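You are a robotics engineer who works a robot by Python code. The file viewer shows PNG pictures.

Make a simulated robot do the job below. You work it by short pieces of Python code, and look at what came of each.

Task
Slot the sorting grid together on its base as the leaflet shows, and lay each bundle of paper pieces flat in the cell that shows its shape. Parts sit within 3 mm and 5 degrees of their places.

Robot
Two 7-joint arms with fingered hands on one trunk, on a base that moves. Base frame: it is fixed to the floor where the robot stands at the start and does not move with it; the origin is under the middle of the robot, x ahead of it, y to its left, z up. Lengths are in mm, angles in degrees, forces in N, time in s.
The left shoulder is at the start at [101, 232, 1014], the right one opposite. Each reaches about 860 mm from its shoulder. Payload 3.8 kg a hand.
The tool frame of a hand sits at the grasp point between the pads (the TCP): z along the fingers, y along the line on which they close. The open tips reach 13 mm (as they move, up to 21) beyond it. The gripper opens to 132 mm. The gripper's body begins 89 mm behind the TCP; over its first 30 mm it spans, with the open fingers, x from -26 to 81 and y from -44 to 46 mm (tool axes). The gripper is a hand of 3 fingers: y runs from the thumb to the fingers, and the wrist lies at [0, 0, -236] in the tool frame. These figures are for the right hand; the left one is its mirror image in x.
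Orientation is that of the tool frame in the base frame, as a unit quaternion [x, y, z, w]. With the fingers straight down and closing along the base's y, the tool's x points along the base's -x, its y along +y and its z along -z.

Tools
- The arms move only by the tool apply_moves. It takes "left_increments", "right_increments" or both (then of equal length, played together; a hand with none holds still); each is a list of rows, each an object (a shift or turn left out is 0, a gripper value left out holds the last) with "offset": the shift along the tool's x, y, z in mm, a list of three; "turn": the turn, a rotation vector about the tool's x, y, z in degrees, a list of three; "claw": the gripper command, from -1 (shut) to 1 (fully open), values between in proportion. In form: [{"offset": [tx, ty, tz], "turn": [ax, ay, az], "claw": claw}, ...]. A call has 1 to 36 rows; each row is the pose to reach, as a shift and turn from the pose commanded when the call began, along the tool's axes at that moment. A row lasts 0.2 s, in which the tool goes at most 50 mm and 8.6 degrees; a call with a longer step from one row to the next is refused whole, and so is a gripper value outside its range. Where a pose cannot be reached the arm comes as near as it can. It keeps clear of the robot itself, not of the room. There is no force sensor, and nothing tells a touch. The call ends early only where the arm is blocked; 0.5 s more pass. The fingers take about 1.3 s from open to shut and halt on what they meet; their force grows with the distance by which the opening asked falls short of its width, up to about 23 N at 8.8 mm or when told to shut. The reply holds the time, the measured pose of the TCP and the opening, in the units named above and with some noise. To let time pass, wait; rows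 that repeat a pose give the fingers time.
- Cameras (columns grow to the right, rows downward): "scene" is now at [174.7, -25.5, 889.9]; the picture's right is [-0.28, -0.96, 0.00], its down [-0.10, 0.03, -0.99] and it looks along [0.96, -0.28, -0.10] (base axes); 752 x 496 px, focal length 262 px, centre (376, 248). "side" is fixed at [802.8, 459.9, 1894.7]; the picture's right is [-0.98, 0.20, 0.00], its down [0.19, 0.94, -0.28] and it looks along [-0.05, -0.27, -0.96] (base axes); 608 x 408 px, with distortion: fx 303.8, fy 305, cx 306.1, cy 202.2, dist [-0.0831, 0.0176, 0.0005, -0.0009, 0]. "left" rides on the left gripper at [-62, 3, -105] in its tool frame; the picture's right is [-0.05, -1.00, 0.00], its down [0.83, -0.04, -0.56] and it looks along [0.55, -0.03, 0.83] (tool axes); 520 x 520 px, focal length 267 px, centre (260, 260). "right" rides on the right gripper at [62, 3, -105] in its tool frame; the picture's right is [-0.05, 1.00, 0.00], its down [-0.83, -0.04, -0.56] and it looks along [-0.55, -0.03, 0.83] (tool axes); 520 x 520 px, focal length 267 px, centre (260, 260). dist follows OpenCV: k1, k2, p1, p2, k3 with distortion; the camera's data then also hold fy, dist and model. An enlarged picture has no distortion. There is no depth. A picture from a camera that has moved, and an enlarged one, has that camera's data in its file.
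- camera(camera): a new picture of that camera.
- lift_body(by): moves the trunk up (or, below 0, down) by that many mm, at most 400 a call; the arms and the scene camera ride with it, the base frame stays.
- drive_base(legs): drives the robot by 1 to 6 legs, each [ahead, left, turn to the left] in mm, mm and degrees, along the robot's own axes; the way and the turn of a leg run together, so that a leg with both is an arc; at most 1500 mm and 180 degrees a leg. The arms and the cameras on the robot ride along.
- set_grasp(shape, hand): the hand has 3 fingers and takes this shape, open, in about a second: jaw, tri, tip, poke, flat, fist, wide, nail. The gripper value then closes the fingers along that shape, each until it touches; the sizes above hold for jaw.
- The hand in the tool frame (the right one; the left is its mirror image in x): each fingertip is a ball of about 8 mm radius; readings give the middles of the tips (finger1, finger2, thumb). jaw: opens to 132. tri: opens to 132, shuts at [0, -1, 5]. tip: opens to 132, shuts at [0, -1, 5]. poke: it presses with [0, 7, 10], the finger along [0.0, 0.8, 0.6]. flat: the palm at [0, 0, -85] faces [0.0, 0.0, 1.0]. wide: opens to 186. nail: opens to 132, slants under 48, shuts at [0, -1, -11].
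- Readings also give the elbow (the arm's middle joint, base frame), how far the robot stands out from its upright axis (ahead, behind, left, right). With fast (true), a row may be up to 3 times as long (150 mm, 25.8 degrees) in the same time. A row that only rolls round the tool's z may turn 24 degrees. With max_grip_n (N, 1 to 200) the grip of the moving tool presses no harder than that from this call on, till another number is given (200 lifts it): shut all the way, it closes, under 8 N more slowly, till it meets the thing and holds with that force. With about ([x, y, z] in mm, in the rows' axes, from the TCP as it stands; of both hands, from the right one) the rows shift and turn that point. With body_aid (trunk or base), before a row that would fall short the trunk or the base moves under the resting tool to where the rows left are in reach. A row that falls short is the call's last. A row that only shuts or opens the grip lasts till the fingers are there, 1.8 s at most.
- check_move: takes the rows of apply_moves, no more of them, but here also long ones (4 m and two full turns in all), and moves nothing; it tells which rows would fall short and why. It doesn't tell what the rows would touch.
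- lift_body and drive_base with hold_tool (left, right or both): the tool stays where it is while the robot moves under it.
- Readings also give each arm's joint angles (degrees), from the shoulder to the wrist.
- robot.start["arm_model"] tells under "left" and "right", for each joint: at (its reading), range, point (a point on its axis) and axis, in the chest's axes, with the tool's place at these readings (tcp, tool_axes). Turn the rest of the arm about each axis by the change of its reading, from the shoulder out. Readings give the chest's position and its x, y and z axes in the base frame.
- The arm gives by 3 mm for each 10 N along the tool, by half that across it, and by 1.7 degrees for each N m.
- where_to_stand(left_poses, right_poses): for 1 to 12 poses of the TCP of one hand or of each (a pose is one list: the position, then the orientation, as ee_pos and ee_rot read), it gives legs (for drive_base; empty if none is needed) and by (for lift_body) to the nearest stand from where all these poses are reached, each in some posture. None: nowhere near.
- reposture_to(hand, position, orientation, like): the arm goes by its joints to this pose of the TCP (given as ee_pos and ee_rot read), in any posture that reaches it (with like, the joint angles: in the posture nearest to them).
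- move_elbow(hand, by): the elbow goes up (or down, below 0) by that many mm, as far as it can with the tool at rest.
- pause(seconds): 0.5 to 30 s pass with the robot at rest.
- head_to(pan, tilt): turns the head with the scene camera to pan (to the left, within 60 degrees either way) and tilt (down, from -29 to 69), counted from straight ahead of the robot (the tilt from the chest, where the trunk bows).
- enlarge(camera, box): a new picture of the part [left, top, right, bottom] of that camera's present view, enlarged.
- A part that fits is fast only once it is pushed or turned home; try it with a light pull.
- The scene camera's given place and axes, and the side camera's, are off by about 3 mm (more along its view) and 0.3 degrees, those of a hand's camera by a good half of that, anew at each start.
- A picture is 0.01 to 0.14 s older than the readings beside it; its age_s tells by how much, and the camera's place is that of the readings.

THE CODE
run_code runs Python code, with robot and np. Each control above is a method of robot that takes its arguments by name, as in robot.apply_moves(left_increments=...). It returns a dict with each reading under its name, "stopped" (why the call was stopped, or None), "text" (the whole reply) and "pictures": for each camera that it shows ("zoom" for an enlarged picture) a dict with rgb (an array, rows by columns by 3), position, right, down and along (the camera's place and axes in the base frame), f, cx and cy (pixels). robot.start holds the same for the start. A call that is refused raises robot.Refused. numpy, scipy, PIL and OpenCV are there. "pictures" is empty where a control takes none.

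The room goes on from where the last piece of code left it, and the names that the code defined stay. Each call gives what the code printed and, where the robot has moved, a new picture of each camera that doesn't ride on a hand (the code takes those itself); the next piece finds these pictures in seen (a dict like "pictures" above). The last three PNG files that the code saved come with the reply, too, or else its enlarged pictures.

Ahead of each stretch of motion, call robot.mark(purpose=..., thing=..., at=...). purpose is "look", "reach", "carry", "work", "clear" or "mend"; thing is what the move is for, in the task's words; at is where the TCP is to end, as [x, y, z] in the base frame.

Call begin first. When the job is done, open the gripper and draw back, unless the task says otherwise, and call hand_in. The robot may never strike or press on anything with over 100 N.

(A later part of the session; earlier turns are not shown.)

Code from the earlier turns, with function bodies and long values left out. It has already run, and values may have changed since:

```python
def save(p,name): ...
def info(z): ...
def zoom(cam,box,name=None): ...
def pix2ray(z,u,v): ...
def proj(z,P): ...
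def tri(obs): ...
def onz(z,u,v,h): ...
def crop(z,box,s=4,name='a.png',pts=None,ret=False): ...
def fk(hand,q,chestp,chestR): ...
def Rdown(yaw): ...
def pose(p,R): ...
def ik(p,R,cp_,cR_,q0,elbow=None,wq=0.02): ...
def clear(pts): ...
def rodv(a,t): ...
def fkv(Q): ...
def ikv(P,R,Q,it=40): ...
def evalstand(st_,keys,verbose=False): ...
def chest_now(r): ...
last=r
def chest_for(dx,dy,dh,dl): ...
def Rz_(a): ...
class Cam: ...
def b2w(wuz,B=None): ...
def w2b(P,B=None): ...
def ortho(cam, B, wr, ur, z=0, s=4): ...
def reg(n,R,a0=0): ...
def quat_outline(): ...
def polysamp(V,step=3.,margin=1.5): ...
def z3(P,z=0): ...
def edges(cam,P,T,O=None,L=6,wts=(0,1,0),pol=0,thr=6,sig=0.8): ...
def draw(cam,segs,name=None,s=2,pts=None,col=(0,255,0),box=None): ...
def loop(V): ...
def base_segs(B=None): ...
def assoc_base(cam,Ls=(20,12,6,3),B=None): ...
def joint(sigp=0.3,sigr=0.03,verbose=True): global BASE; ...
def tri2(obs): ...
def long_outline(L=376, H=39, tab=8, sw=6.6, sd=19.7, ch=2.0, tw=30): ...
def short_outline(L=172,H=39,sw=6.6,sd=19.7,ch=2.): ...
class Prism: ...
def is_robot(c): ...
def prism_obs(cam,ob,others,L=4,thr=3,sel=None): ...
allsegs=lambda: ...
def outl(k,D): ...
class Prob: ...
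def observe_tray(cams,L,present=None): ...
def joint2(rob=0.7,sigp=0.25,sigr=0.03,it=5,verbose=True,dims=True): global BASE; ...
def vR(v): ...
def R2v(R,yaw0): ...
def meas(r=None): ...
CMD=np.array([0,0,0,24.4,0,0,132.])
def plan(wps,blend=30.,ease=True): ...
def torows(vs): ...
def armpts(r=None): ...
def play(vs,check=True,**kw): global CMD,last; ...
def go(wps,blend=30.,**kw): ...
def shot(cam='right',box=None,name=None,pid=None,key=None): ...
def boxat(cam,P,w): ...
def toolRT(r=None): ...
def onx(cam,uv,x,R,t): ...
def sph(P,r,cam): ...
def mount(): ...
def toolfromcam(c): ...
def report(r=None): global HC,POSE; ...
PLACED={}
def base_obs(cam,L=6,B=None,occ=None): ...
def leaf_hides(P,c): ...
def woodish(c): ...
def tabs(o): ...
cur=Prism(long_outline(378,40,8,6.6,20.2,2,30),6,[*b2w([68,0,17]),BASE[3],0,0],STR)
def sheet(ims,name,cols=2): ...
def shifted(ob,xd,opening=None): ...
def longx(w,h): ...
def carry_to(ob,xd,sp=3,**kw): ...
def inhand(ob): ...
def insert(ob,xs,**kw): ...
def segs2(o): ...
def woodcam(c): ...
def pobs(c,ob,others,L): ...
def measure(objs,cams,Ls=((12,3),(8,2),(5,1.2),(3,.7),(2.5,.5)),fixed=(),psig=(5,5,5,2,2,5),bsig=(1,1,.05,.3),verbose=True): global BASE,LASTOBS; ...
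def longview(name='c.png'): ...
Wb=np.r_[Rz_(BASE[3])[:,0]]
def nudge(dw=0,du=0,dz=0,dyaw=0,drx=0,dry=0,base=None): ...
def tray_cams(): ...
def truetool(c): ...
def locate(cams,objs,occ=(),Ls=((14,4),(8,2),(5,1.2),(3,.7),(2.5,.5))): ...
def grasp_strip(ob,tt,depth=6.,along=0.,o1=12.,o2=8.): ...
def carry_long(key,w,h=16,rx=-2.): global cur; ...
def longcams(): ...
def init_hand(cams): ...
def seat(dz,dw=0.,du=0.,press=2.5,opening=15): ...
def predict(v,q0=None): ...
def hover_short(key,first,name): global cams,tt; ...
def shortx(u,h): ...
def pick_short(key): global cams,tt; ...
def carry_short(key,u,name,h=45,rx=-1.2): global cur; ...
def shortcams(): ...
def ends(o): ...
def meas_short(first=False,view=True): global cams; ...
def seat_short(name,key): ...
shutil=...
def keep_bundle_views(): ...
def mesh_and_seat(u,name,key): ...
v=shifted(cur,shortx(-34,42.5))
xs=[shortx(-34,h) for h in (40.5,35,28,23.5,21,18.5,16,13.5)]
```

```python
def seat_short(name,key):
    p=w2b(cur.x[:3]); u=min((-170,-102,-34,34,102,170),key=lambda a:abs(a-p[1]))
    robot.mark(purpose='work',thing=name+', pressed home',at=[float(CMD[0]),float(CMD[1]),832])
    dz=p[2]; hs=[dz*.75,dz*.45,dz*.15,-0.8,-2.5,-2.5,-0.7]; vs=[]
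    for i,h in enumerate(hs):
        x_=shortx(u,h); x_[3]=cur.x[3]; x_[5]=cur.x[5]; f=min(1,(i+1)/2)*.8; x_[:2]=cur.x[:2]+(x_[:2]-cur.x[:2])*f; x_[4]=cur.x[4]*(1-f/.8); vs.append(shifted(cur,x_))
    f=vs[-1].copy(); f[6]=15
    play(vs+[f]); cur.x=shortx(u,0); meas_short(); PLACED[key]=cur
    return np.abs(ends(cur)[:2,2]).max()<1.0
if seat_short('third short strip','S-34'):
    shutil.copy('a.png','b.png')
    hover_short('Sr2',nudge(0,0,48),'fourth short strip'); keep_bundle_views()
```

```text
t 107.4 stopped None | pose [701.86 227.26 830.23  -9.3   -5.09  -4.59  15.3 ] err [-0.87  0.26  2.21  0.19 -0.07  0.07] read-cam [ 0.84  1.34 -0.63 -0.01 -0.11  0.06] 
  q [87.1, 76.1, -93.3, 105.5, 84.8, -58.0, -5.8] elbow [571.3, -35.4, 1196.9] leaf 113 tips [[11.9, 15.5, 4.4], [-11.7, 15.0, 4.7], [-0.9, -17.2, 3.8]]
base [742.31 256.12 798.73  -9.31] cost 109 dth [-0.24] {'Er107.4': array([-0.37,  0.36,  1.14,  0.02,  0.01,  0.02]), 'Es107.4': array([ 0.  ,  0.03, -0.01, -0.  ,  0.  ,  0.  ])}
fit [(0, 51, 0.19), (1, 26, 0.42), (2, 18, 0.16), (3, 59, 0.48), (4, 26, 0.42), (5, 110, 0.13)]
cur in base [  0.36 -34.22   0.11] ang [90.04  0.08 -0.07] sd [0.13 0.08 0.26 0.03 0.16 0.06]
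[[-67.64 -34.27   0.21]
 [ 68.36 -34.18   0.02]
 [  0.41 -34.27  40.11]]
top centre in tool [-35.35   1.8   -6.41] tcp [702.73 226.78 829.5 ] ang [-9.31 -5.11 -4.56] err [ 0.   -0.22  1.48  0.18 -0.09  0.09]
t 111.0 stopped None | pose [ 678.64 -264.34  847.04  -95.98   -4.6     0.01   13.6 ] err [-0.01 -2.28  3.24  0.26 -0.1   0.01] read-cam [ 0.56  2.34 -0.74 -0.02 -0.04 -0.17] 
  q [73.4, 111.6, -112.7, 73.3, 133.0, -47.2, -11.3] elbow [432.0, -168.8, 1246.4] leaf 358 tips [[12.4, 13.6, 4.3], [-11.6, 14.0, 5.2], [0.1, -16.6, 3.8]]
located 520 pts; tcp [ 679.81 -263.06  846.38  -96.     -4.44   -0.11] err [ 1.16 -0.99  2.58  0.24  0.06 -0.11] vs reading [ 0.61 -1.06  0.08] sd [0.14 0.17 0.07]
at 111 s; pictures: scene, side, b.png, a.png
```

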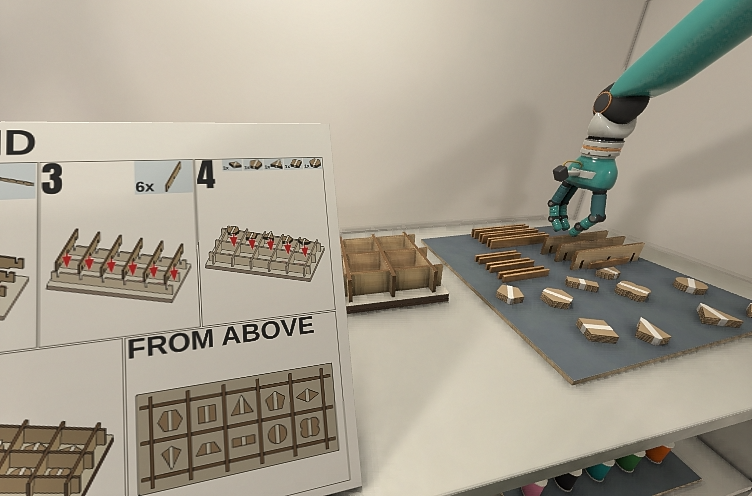

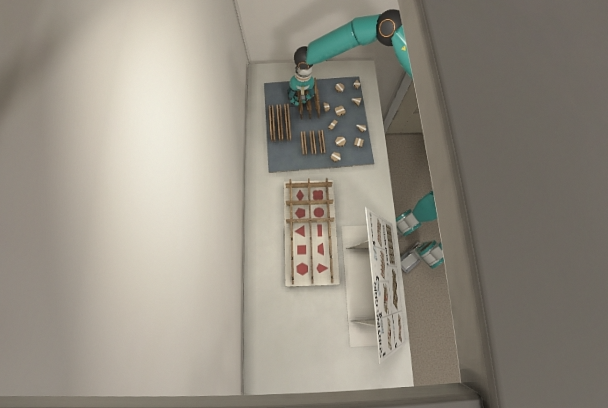

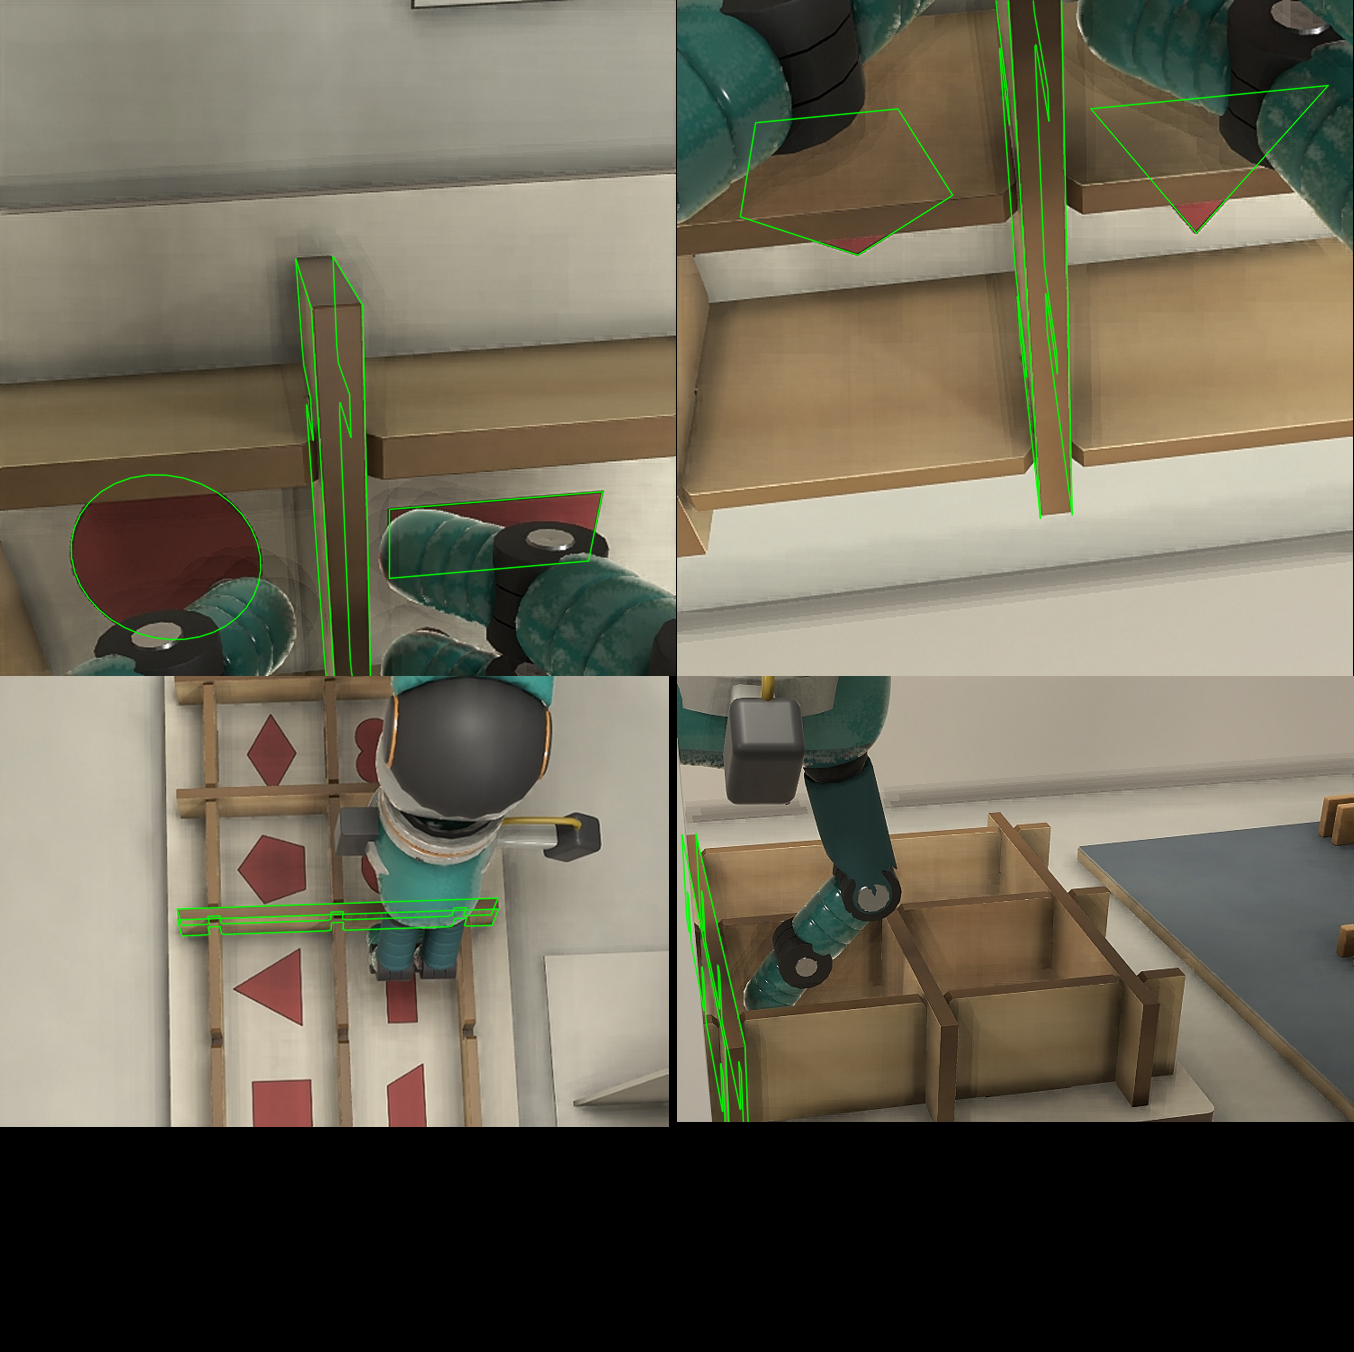

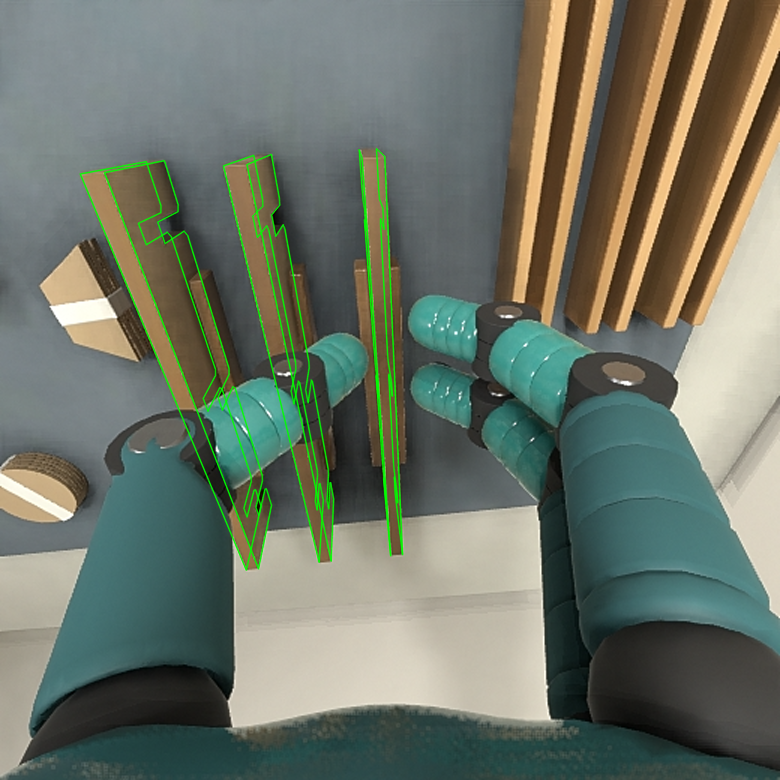

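```python
for u in (34,102,170): predict(np.r_[b2w([-34,u,33]),-9.3,-5,0],[92,70,-95,95,95,-60,-12])
pick_short('Sr2')
if last['right_grip_width']<9:
    carry_short('Sr2',34,'fourth short strip',h=45.5,rx=-1.0); meas_short(True)
```

```text
q [ 93.  65. -95.  94.  95. -60.  -9.] e 0.0 elbow [ 598.   26. 1189.] wrist [ 711.  275. 1067.] clear upper/fore/hand [np.float64(267.0), np.float64(121.0), np.float64(125.0)]
q [ 94.  54. -94.  83.  97. -63.  -9.] e 0.0 elbow [ 609.   88. 1177.] wrist [ 722.  342. 1067.] clear upper/fore/hand [np.float64(219.0), np.float64(116.0), np.float64(125.0)]
q [ 96.  42. -92.  68.  99. -66. -12.] e 0.0 elbow [ 607.  155. 1162.] wrist [ 733.  409. 1067.] clear upper/fore/hand [np.float64(162.0), np.float64(108.0), np.float64(126.0)]
t 113.2 stopped None | pose [ 675.64 -263.02  823.07  -96.48   -4.61    0.07    4.5 ] err [-2.06 -1.14  2.85  0.01 -0.11  0.07] read-cam [ 2.26  1.92 -0.37 -0.09 -0.1  -0.13] 
  q [70.9, 109.0, -114.4, 72.5, 136.7, -43.5, -12.7] elbow [443.2, -165.4, 1240.9] leaf 358 tips [[10.8, 7.6, 4.0], [-11.9, 8.4, 4.9], [0.2, -8.4, 2.6]]
t 117.0 stopped None | pose [714.26 293.97 878.86  -9.62  -5.66   0.01   4.5 ] err [ 1.05 -0.28  2.23 -0.07 -0.16  0.01] read-cam [-0.56 -0.57 -0.96 -0.03  0.01 -0.11] 
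  q [94.0, 68.3, -90.1, 96.3, 96.2, -65.9, -9.3] elbow [592.0, 13.0, 1206.3] leaf 140 tips [[10.8, 7.6, 4.0], [-11.9, 8.4, 4.9], [0.2, -8.4, 2.6]]
base [742.14 256.21 798.74  -9.34] cost 96 dth [-0.14] {'Er117.0': array([-0.58, -0.29,  1.08,  0.04, -0.17, -0.13])}
fit [(0, 27, 0.19), (1, 16, 0.19), (2, 10, 0.22), (3, 58, 0.13), (4, 33, 0.19), (5, 125, 0.14)]
cur in base [ 0.21 32.22 46.53] ang [89.71  1.64 -1.35] sd [0.12 0.08 0.36 0.03 0.2  0.09]
[[-67.76  32.57  48.48]
 [ 68.18  31.88  44.58]
 [  1.35  31.28  86.5 ]]
top centre in tool [-34.74   0.27  -7.61] tcp [714.36 293.1  877.67] ang [-9.61 -5.45  0.05] err [ 1.15 -1.15  1.04 -0.05  0.05  0.05]
at 117 s; pictures: scene, side, a.png
```

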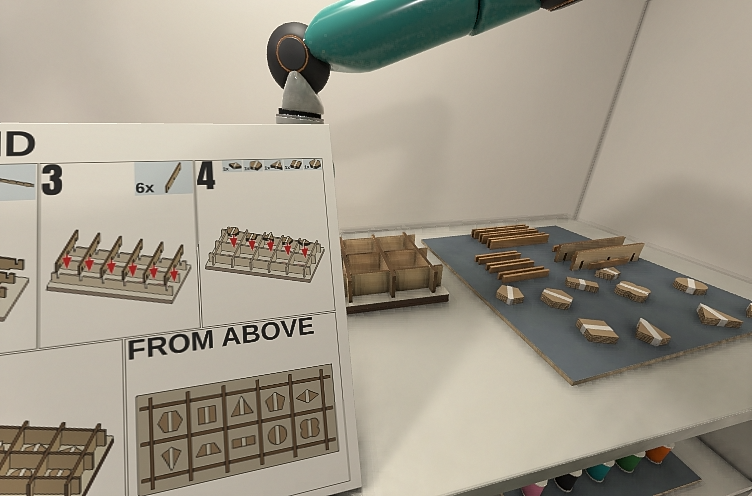

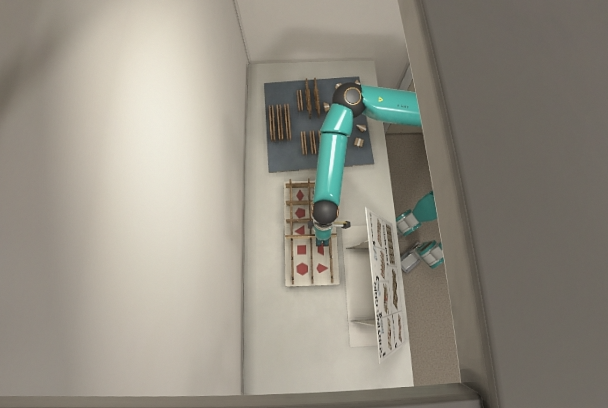

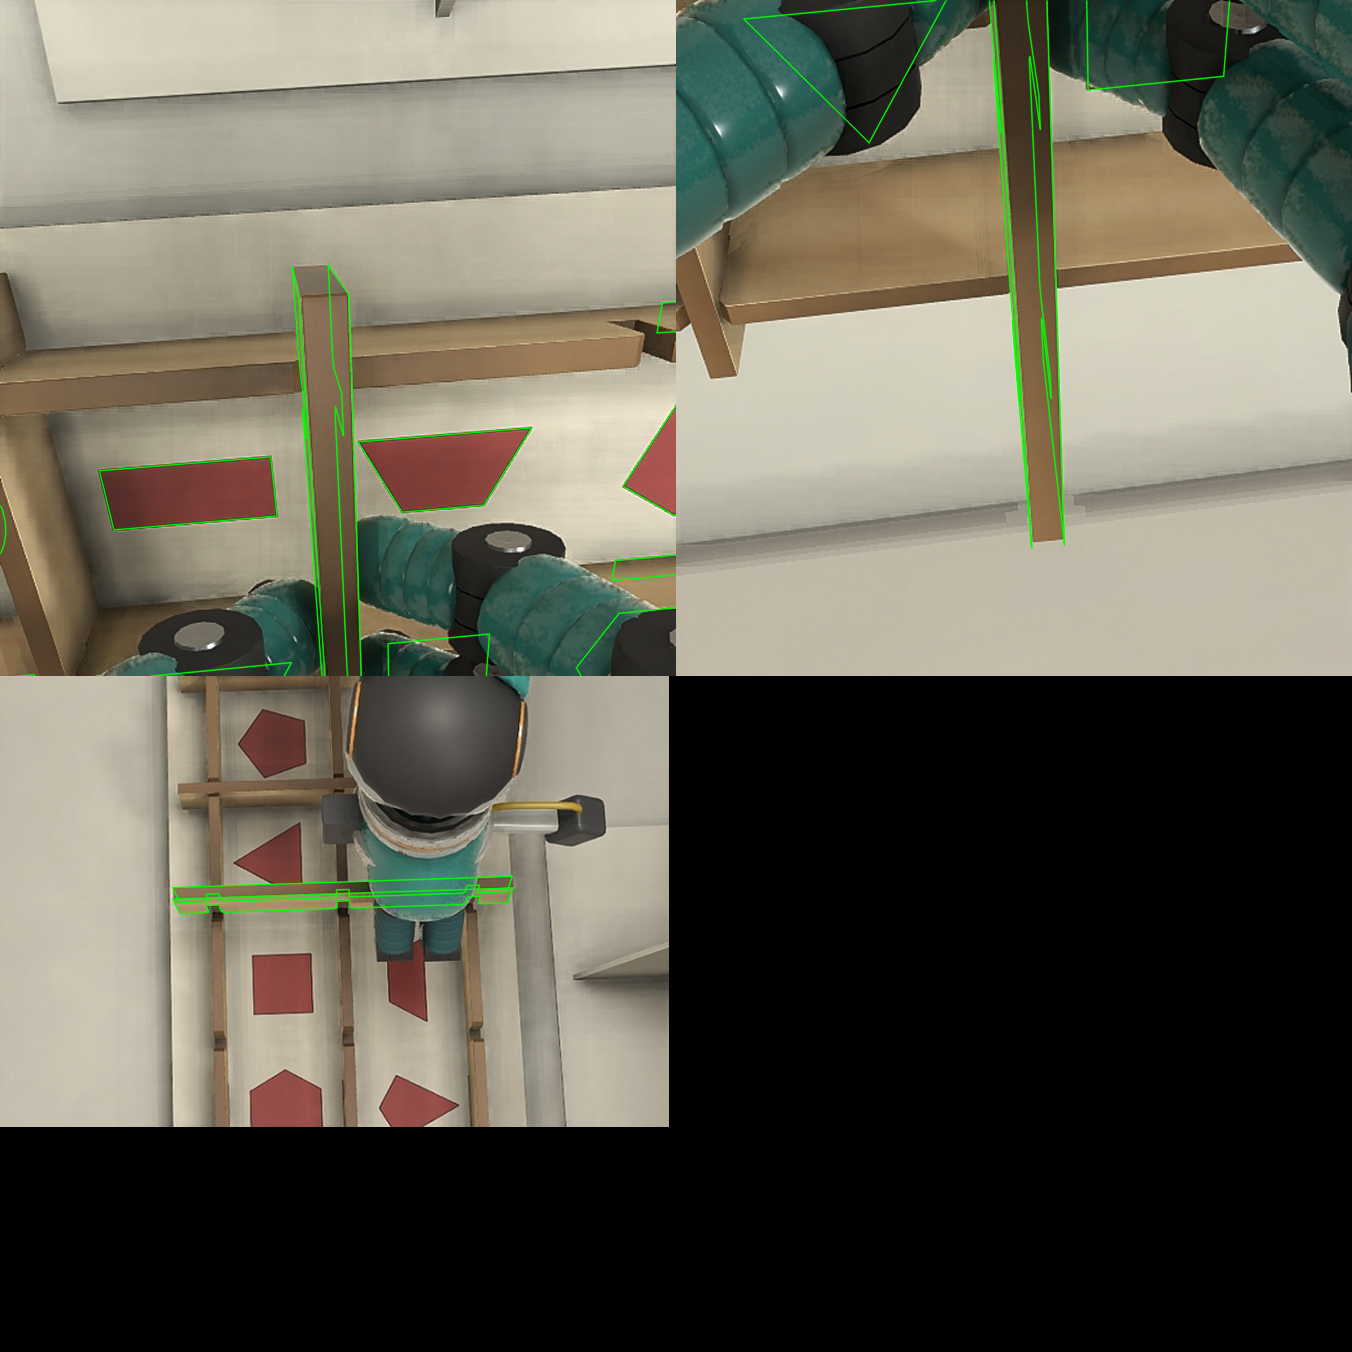

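```python
cur.x[4]+=0.25
if mesh_and_seat(34,'fourth short strip','S34'):
    shutil.copy('a.png','b.png')
    hover_short('Sr1',nudge(0,0,48),'fifth short strip'); keep_bundle_views()
```

```text
t 119.4 stopped None | pose [711.33 297.16 848.56  -8.91  -4.34  -1.9    4.8 ] err [-1.04  0.43  6.16  0.25 -0.19 -0.01] read-cam [-0.83 -0.06 -0.06 -0.05  0.05 -0.06] 
  q [91.9, 65.5, -91.3, 96.0, 91.3, -64.0, -6.5] elbow [597.8, 21.5, 1190.4] leaf 118 tips [[10.8, 7.6, 4.0], [-11.9, 8.4, 4.9], [0.2, -8.4, 2.6]]
base [742.16 256.16 798.74  -9.33] cost 138 dth [-0.21] {'Er119.4': array([ 0.47, -0.06,  0.37, -0.22, -0.07, -0.03])}
fit [(0, 30, 0.31), (1, 17, 0.22), (2, 7, 0.36), (3, 65, 0.09), (4, 39, 0.24), (5, 114, 0.2)]
cur in base [-0.35 36.52 20.33] ang [91.37 -2.96 -0.39] sd [0.16 0.07 0.4  0.03 0.23 0.05]
[[-68.24  34.89  16.82]
 [ 67.54  38.14  23.84]
 [ -2.41  36.19  60.27]]
top centre in tool [-34.45   0.92  -9.21] tcp [711.95 297.37 848.5 ] ang [-8.93 -4.26 -2.12] err [-0.43  0.64  6.09  0.23 -0.11 -0.23]
NOT MESHED
at 119 s; pictures: scene, side, a.png
```

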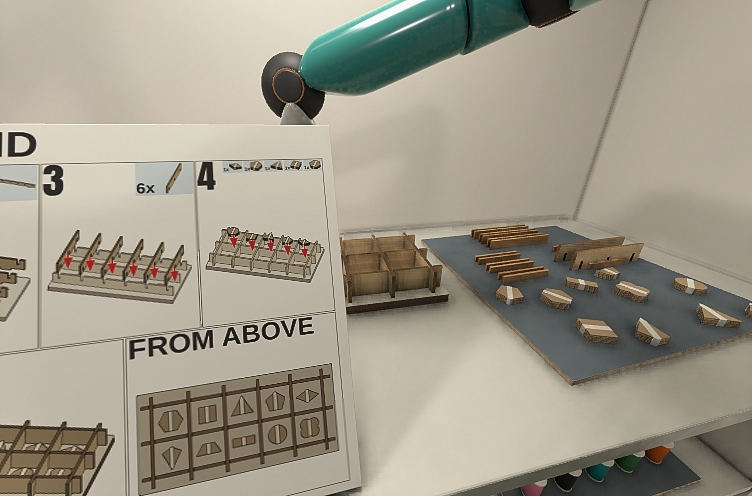

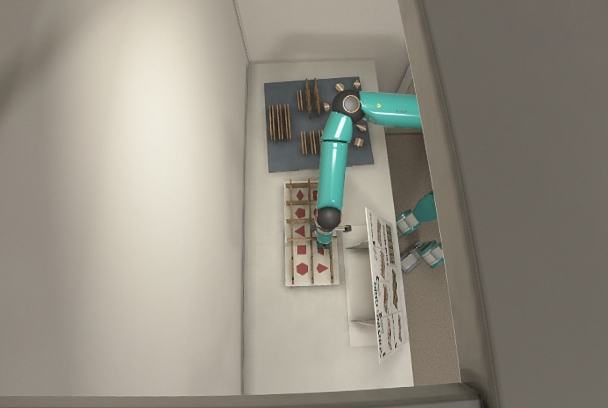

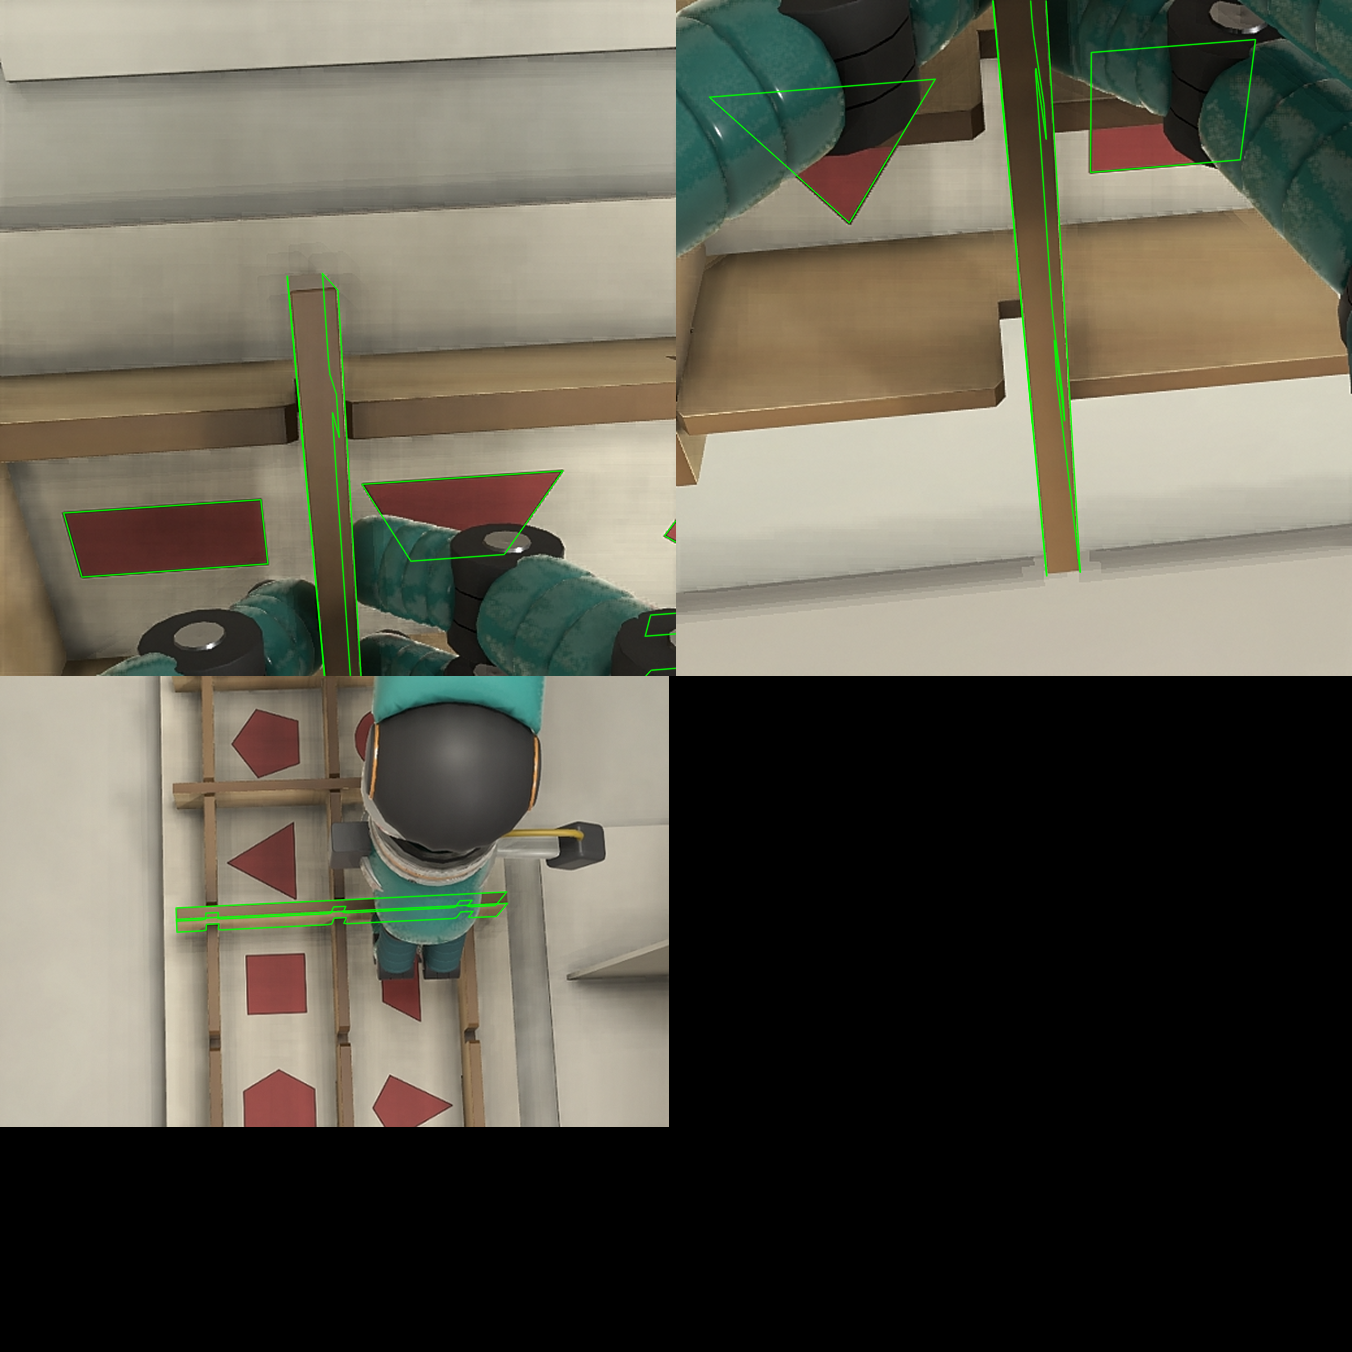

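```python
robot.mark(purpose='mend',thing='fourth short strip, back over its slots',at=[712,295,851])
xd=shortx(34,23.3); xd[4]=-1.5; xd[3]+=0.4
v=shifted(cur,xd); v[2]+=4.4; v1=CMD.copy(); v1[2]+=6
play([(CMD+v1)/2,v1,(v1+v)/2,v,v]); cur.x=xd.copy(); cur.x[4]=-0.5
meas_short()
```

```text
t 120.6 stopped None | pose [712.44 295.04 853.13 -10.19  -3.86  -0.21   4.6 ] err [-0.58  0.17  2.44 -0.   -0.13  0.23] read-cam [ 0.16  1.16 -0.03  0.08 -0.09 -0.24] 
  q [92.0, 65.7, -90.7, 94.8, 93.6, -65.4, -7.3] elbow [596.2, 23.5, 1192.1] leaf 124 tips [[10.8, 7.6, 4.0], [-11.9, 8.4, 4.9], [0.2, -8.4, 2.6]]
base [742.17 256.21 798.75  -9.32] cost 136 dth [-0.15] {'Er120.6': array([ 0.35, -0.68,  0.38, -0.21, -0.05, -0.06])}
fit [(0, 30, 0.43), (1, 19, 0.53), (2, 7, 0.21), (3, 61, 0.36), (4, 31, 0.5), (5, 118, 0.19)]
cur in base [-1.53 33.51 21.61] ang [89.92  1.27 -0.04] sd [0.15 0.09 0.39 0.03 0.22 0.09]
[[-69.52  33.6   23.12]
 [ 66.45  33.42  20.11]
 [ -0.65  33.48  61.6 ]]
top centre in tool [-34.99   0.73  -7.39] tcp [712.53 295.29 852.68] ang [-10.17  -3.77  -0.42] err [-0.49  0.43  2.    0.01 -0.04  0.02]
at 121 s; pictures: scene, side, a.png
```

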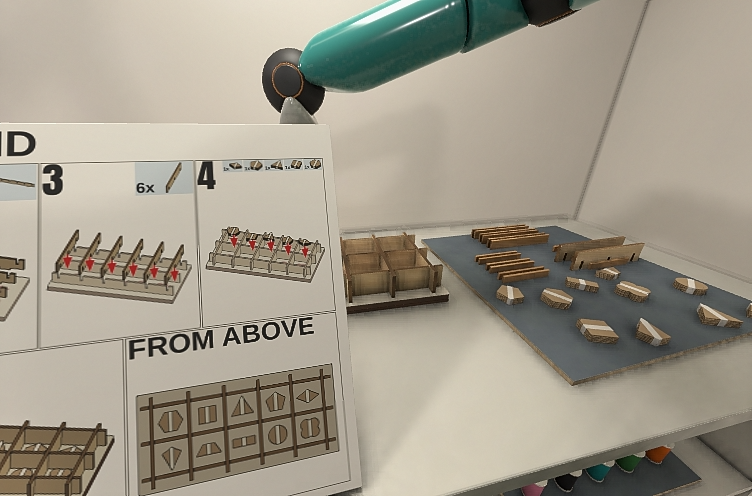

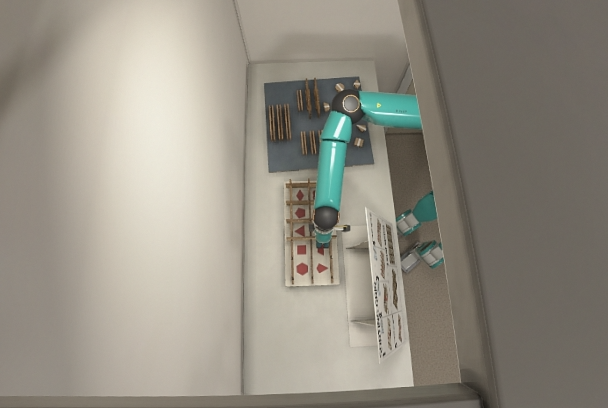

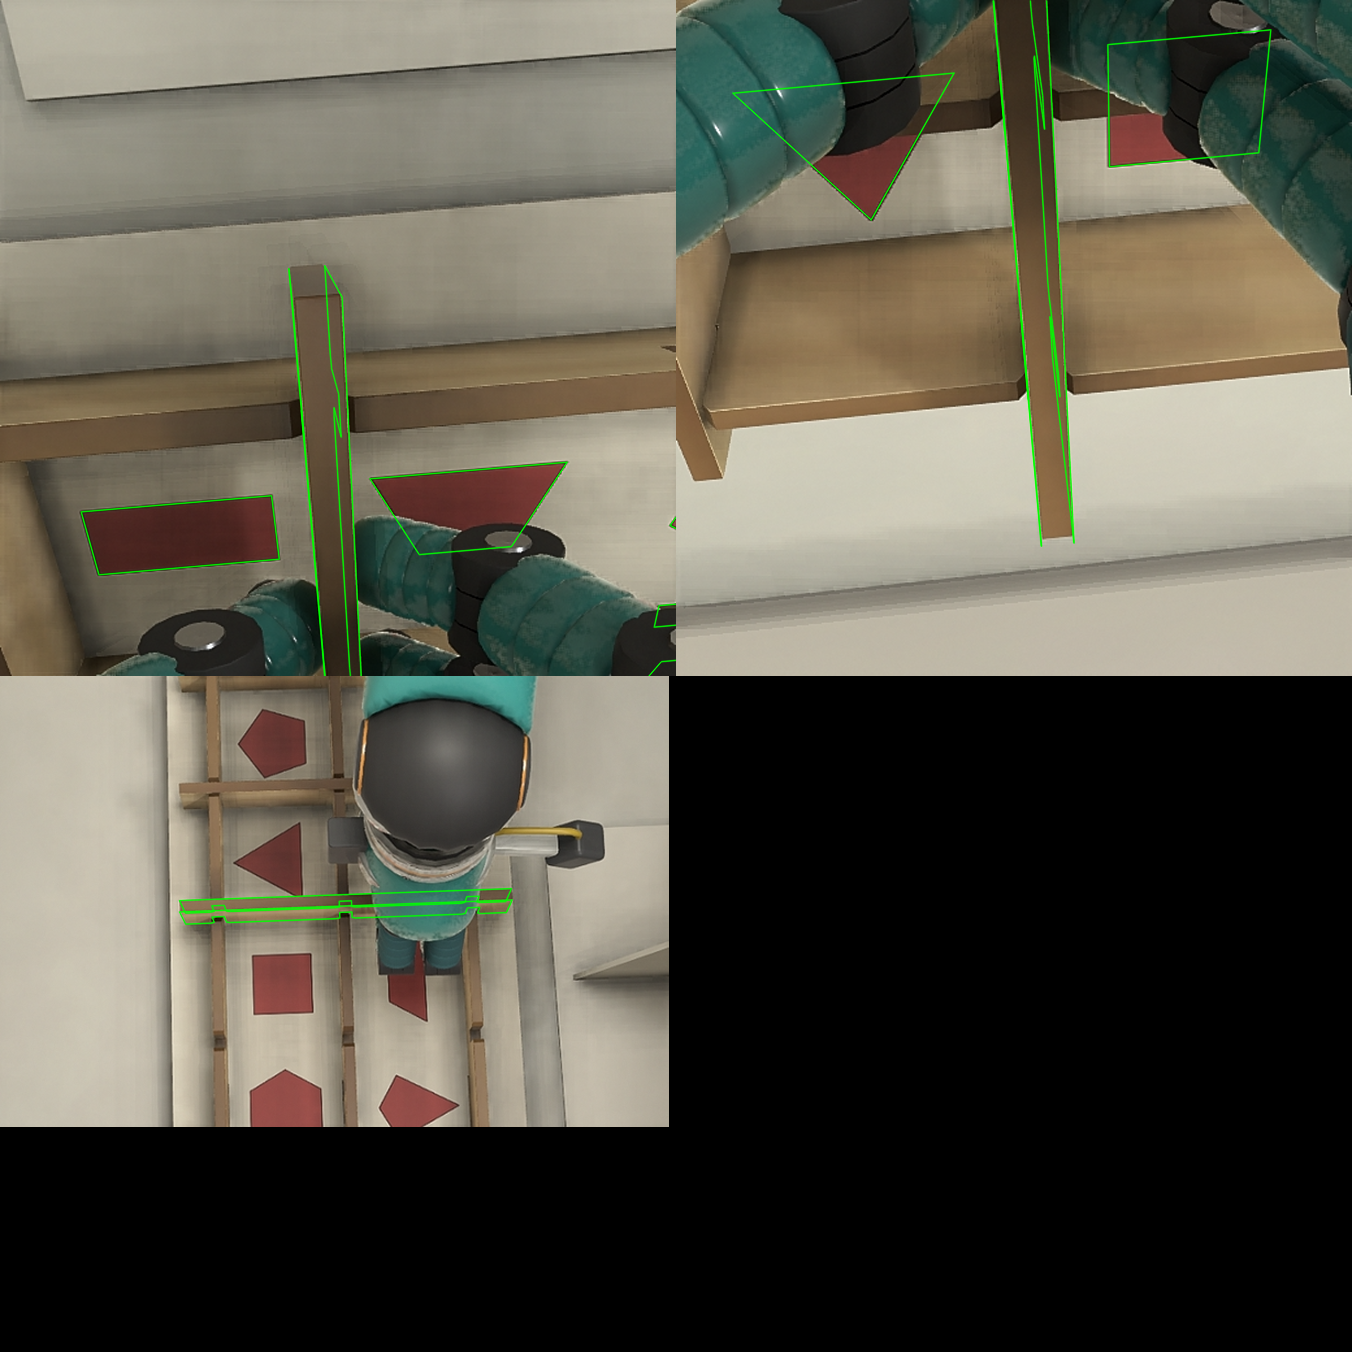

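```python
cur.x[4]+=0.3
robot.mark(purpose='work',thing='fourth short strip into its slots',at=[713,295,832])
xs=[shortx(33.7,h) for h in (21.5,20,18,16,14)]
for x_ in xs: x_[:3]-=0.3*Wb
insert(cur,xs); meas_short()
if ends(cur)[:2,2].max()<16.5 and seat_short('fourth short strip','S34'):
    shutil.copy('a.png','b.png')
    hover_short('Sr1',nudge(0,0,48),'fifth short strip'); keep_bundle_views()
```

```text
t 121.9 stopped None | pose [713.39 296.36 843.74 -10.14  -3.59  -1.75   4.6 ] err [-0.07  1.4   1.6  -0.08  0.12  0.25] read-cam [-1.29 -0.86  0.76  0.16 -0.01 -0.  ] 
  q [91.5, 65.1, -91.3, 95.5, 91.1, -64.5, -5.5] elbow [598.5, 26.3, 1188.7] leaf 116 tips [[10.8, 7.6, 4.0], [-11.9, 8.4, 4.9], [0.2, -8.4, 2.6]]
base [742.16 256.21 798.76  -9.33] cost 120 dth [-0.1] {'Er121.9': array([-0.84, -0.47, -0.49, -0.19, -0.07, -0.08])}
fit [(0, 24, 0.4), (1, 13, 0.44), (2, 7, 0.36), (3, 51, 0.32), (4, 24, 0.43), (5, 122, 0.22)]
cur in base [-0.31 33.68 14.35] ang [89.91 -0.49 -0.11] sd [0.15 0.08 0.4  0.03 0.22 0.08]
[[-68.31  33.79  13.77]
 [ 67.69  33.58  14.92]
 [ -0.65  33.61  54.34]]
top centre in tool [-34.92   0.65  -7.89] tcp [712.85 295.43 844.01] ang [-10.12  -3.47  -1.94] err [-0.61  0.48  1.87 -0.07  0.24  0.06]
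t 124.6 stopped None | pose [713.06 296.41 828.34 -10.    -3.66  -1.31  15.1 ] err [-0.93  1.28  0.95  0.08  0.04  0.21] read-cam [-0.26  0.99 -0.24 -0.1  -0.14 -0.08] 
  q [91.3, 64.0, -93.3, 94.0, 91.4, -62.3, -6.0] elbow [600.1, 28.6, 1185.7] leaf 114 tips [[11.3, 14.8, 5.1], [-12.6, 15.6, 4.8], [0.2, -15.7, 4.6]]
base [742.17 256.21 798.77  -9.32] cost 125 dth [-0.13] {'Er124.6': array([ 0.3 , -0.47,  0.61, -0.21, -0.11,  0.03])}
fit [(0, 31, 0.4), (1, 17, 0.74), (2, 12, 0.17), (3, 61, 0.42), (4, 31, 0.35), (5, 109, 0.18)]
cur in base [-0.47 34.17  0.67] ang [89.47  0.24 -0.15] sd [0.15 0.12 0.42 0.03 0.22 0.16]
[[-68.46  34.79   0.95]
 [ 67.53  33.54   0.39]
 [ -0.3   34.06  40.67]]
top centre in tool [-34.9    0.18 -10.73] tcp [713.41 296.44 827.81] ang [-10.09  -3.59  -1.51] err [-0.57  1.32  0.42 -0.02  0.12  0.01]
t 128.5 stopped None | pose [ 643.   -260.2   846.85  -96.39   -4.41    0.17   12.9 ] err [ 0.03 -1.98  3.04 -0.13  0.09  0.17] read-cam [-0.3   0.7  -1.75  0.14 -0.04 -0.01] 
  q [77.6, 117.4, -117.4, 81.6, 128.7, -44.5, -8.5] elbow [400.5, -177.3, 1266.8] leaf 358 tips [[11.8, 13.8, 4.7], [-12.6, 15.6, 4.8], [0.2, -15.7, 4.6]]
located 412 pts; tcp [ 643.6  -260.63  845.99  -96.33   -4.32    0.13] err [ 0.64 -2.4   2.18 -0.06  0.18  0.13] vs reading [ 0.9  -1.13  0.89] sd [0.18 0.24 0.11]
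at 128 s; pictures: scene, side, b.png, a.png
```

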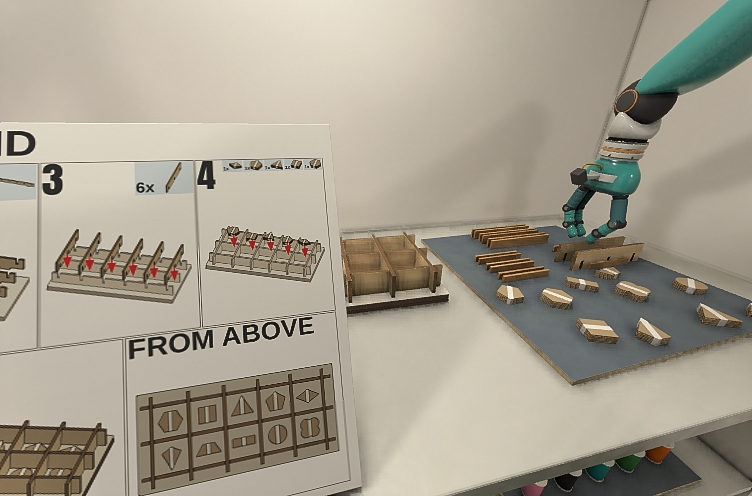

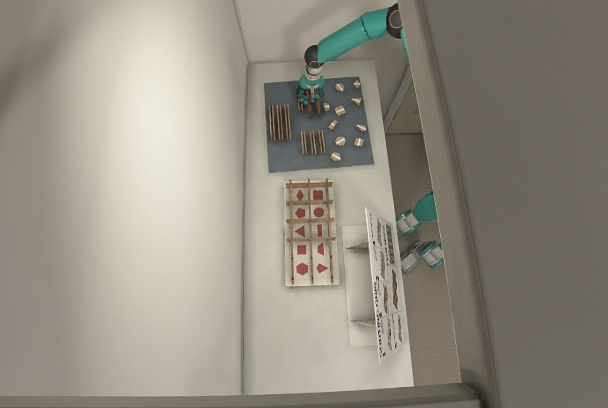

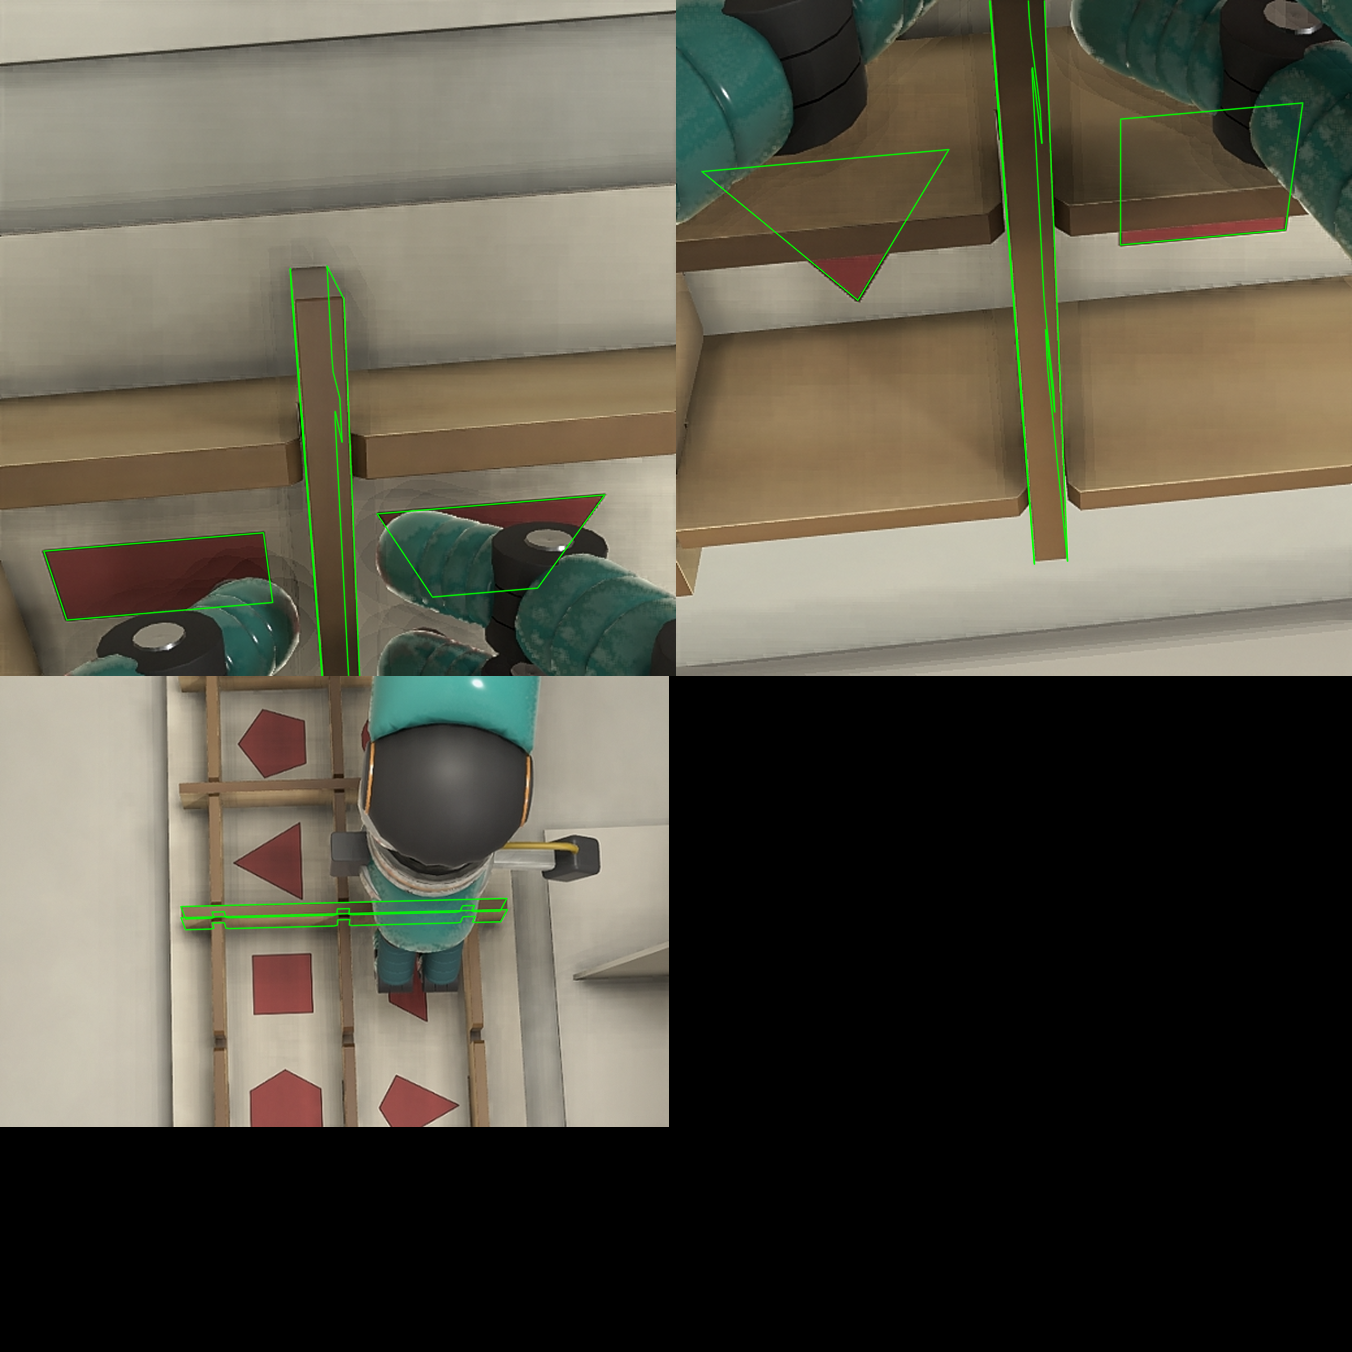

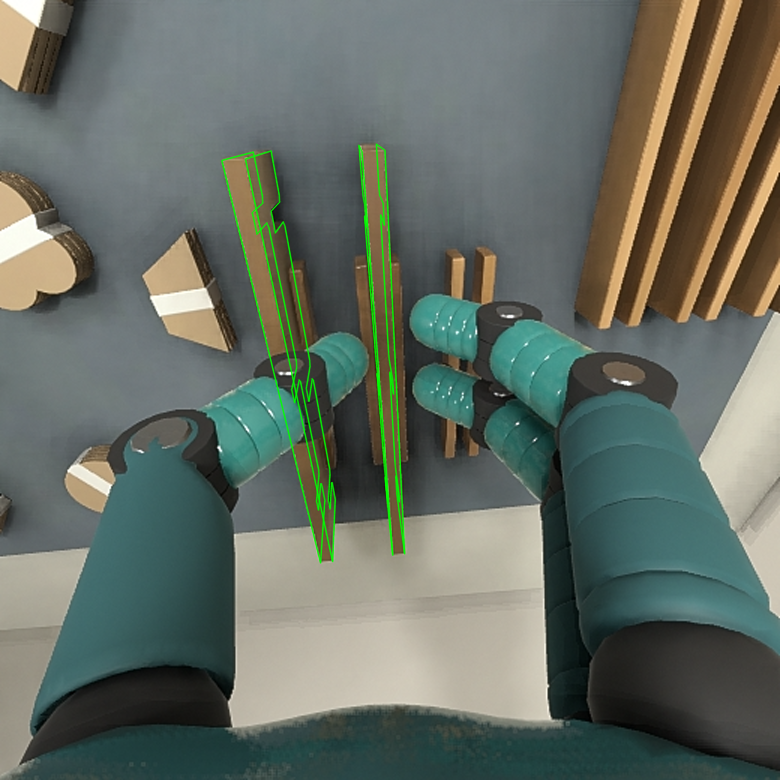

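```python
def lower_short(u):
    h0=w2b(cur.x[:3])[2]
    insert(cur,[shortx(u,h) for h in (min(h0-1,44),40,34,29,26,24.5,24.3)]); meas_short()
pick_short('Sr1')
if last['right_grip_width']<9:
    carry_short('Sr1',102,'fifth short strip',h=45.5,rx=-0.5); meas_short(True); shutil.copy('a.png','b.png')
    e=ends(cur)
    if np.abs(e[:2,1]-102).max()<6 and abs(cur.x[4])<4: lower_short(102)
```

```text
t 131.1 stopped None | pose [ 642.25 -257.02  823.26  -96.41   -4.35    0.15    2.1 ] err [-0.27 -0.4   2.63 -0.21  0.15  0.15] read-cam [ 0.35  0.32 -1.26  0.17 -0.02  0.09] 
  q [76.1, 114.4, -119.9, 81.0, 131.9, -40.5, -9.9] elbow [416.4, -173.7, 1253.5] leaf 358 tips [[12.4, 8.7, 4.4], [-11.6, 9.7, 5.2], [-0.1, -7.6, 3.8]]
t 135.4 stopped None | pose [722.82 362.44 880.28  -9.22  -5.09  -0.16   1.7 ] err [-0.01  0.27  3.12  0.04 -0.09 -0.16] read-cam [ 0.98  1.26 -2.18 -0.08  0.13 -0.12] 
  q [95.4, 56.7, -87.8, 86.0, 96.0, -69.3, -7.7] elbow [607.3, 76.7, 1189.4] leaf 136 tips [[12.2, 7.9, 5.0], [-11.6, 9.7, 5.2], [-0.1, -7.6, 3.8]]
base [742.12 256.01 798.78  -9.34] cost 84 dth [-0.28] {'Er135.4': array([-0.82, -1.24,  1.41, -0.08,  0.09,  0.  ])}
fit [(0, 44, 0.12), (1, 30, 0.13), (2, 11, 0.31), (3, 80, 0.12), (4, 46, 0.15), (5, 96, 0.22)]
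cur in base [ -0.32 102.47  46.68] ang [90.67 -0.72 -0.09] sd [0.12 0.07 0.46 0.04 0.18 0.06]
[[-68.31 101.68  45.83]
 [ 67.67 103.26  47.53]
 [ -0.82 102.41  86.68]]
top centre in tool [-35.67   1.51  -6.74] tcp [722.62 362.   878.45] ang [-9.18 -5.17 -0.25] err [-0.22 -0.17  1.29  0.08 -0.17 -0.25]
t 137.0 stopped None | pose [723.81 363.5  856.85  -9.98  -4.75   0.75   1.7 ] err [ 0.27  1.46  1.63 -0.03  0.16  0.03] read-cam [-1.31 -0.2   0.35 -0.01  0.08 -0.11] 
  q [93.2, 55.2, -87.9, 83.9, 95.7, -68.3, -8.1] elbow [606.2, 78.8, 1179.6] leaf 126 tips [[12.2, 7.9, 5.0], [-11.6, 9.7, 5.2], [-0.1, -7.6, 3.8]]
base [742.14 256.   798.78  -9.35] cost 109 dth [-0.29] {'Er137.0': array([-1.89, -0.94, -0.09, -0.05,  0.05, -0.04])}
fit [(0, 33, 0.19), (1, 20, 0.16), (2, 11, 0.32), (3, 69, 0.2), (4, 41, 0.12), (5, 98, 0.32)]
cur in base [ -0.64 101.78  24.21] ang [89.92  0.14  0.23] sd [0.15 0.07 0.47 0.04 0.2  0.06]
[[-68.64 101.87  24.38]
 [ 67.36 101.68  24.04]
 [ -0.54 101.94  64.21]]
top centre in tool [-35.76   1.47  -6.99] tcp [722.69 361.96 856.33] ang [-9.93 -4.77  0.69] err [-0.84 -0.08  1.11  0.03  0.14 -0.03]
at 137 s; pictures: scene, side, b.png, a.png
```

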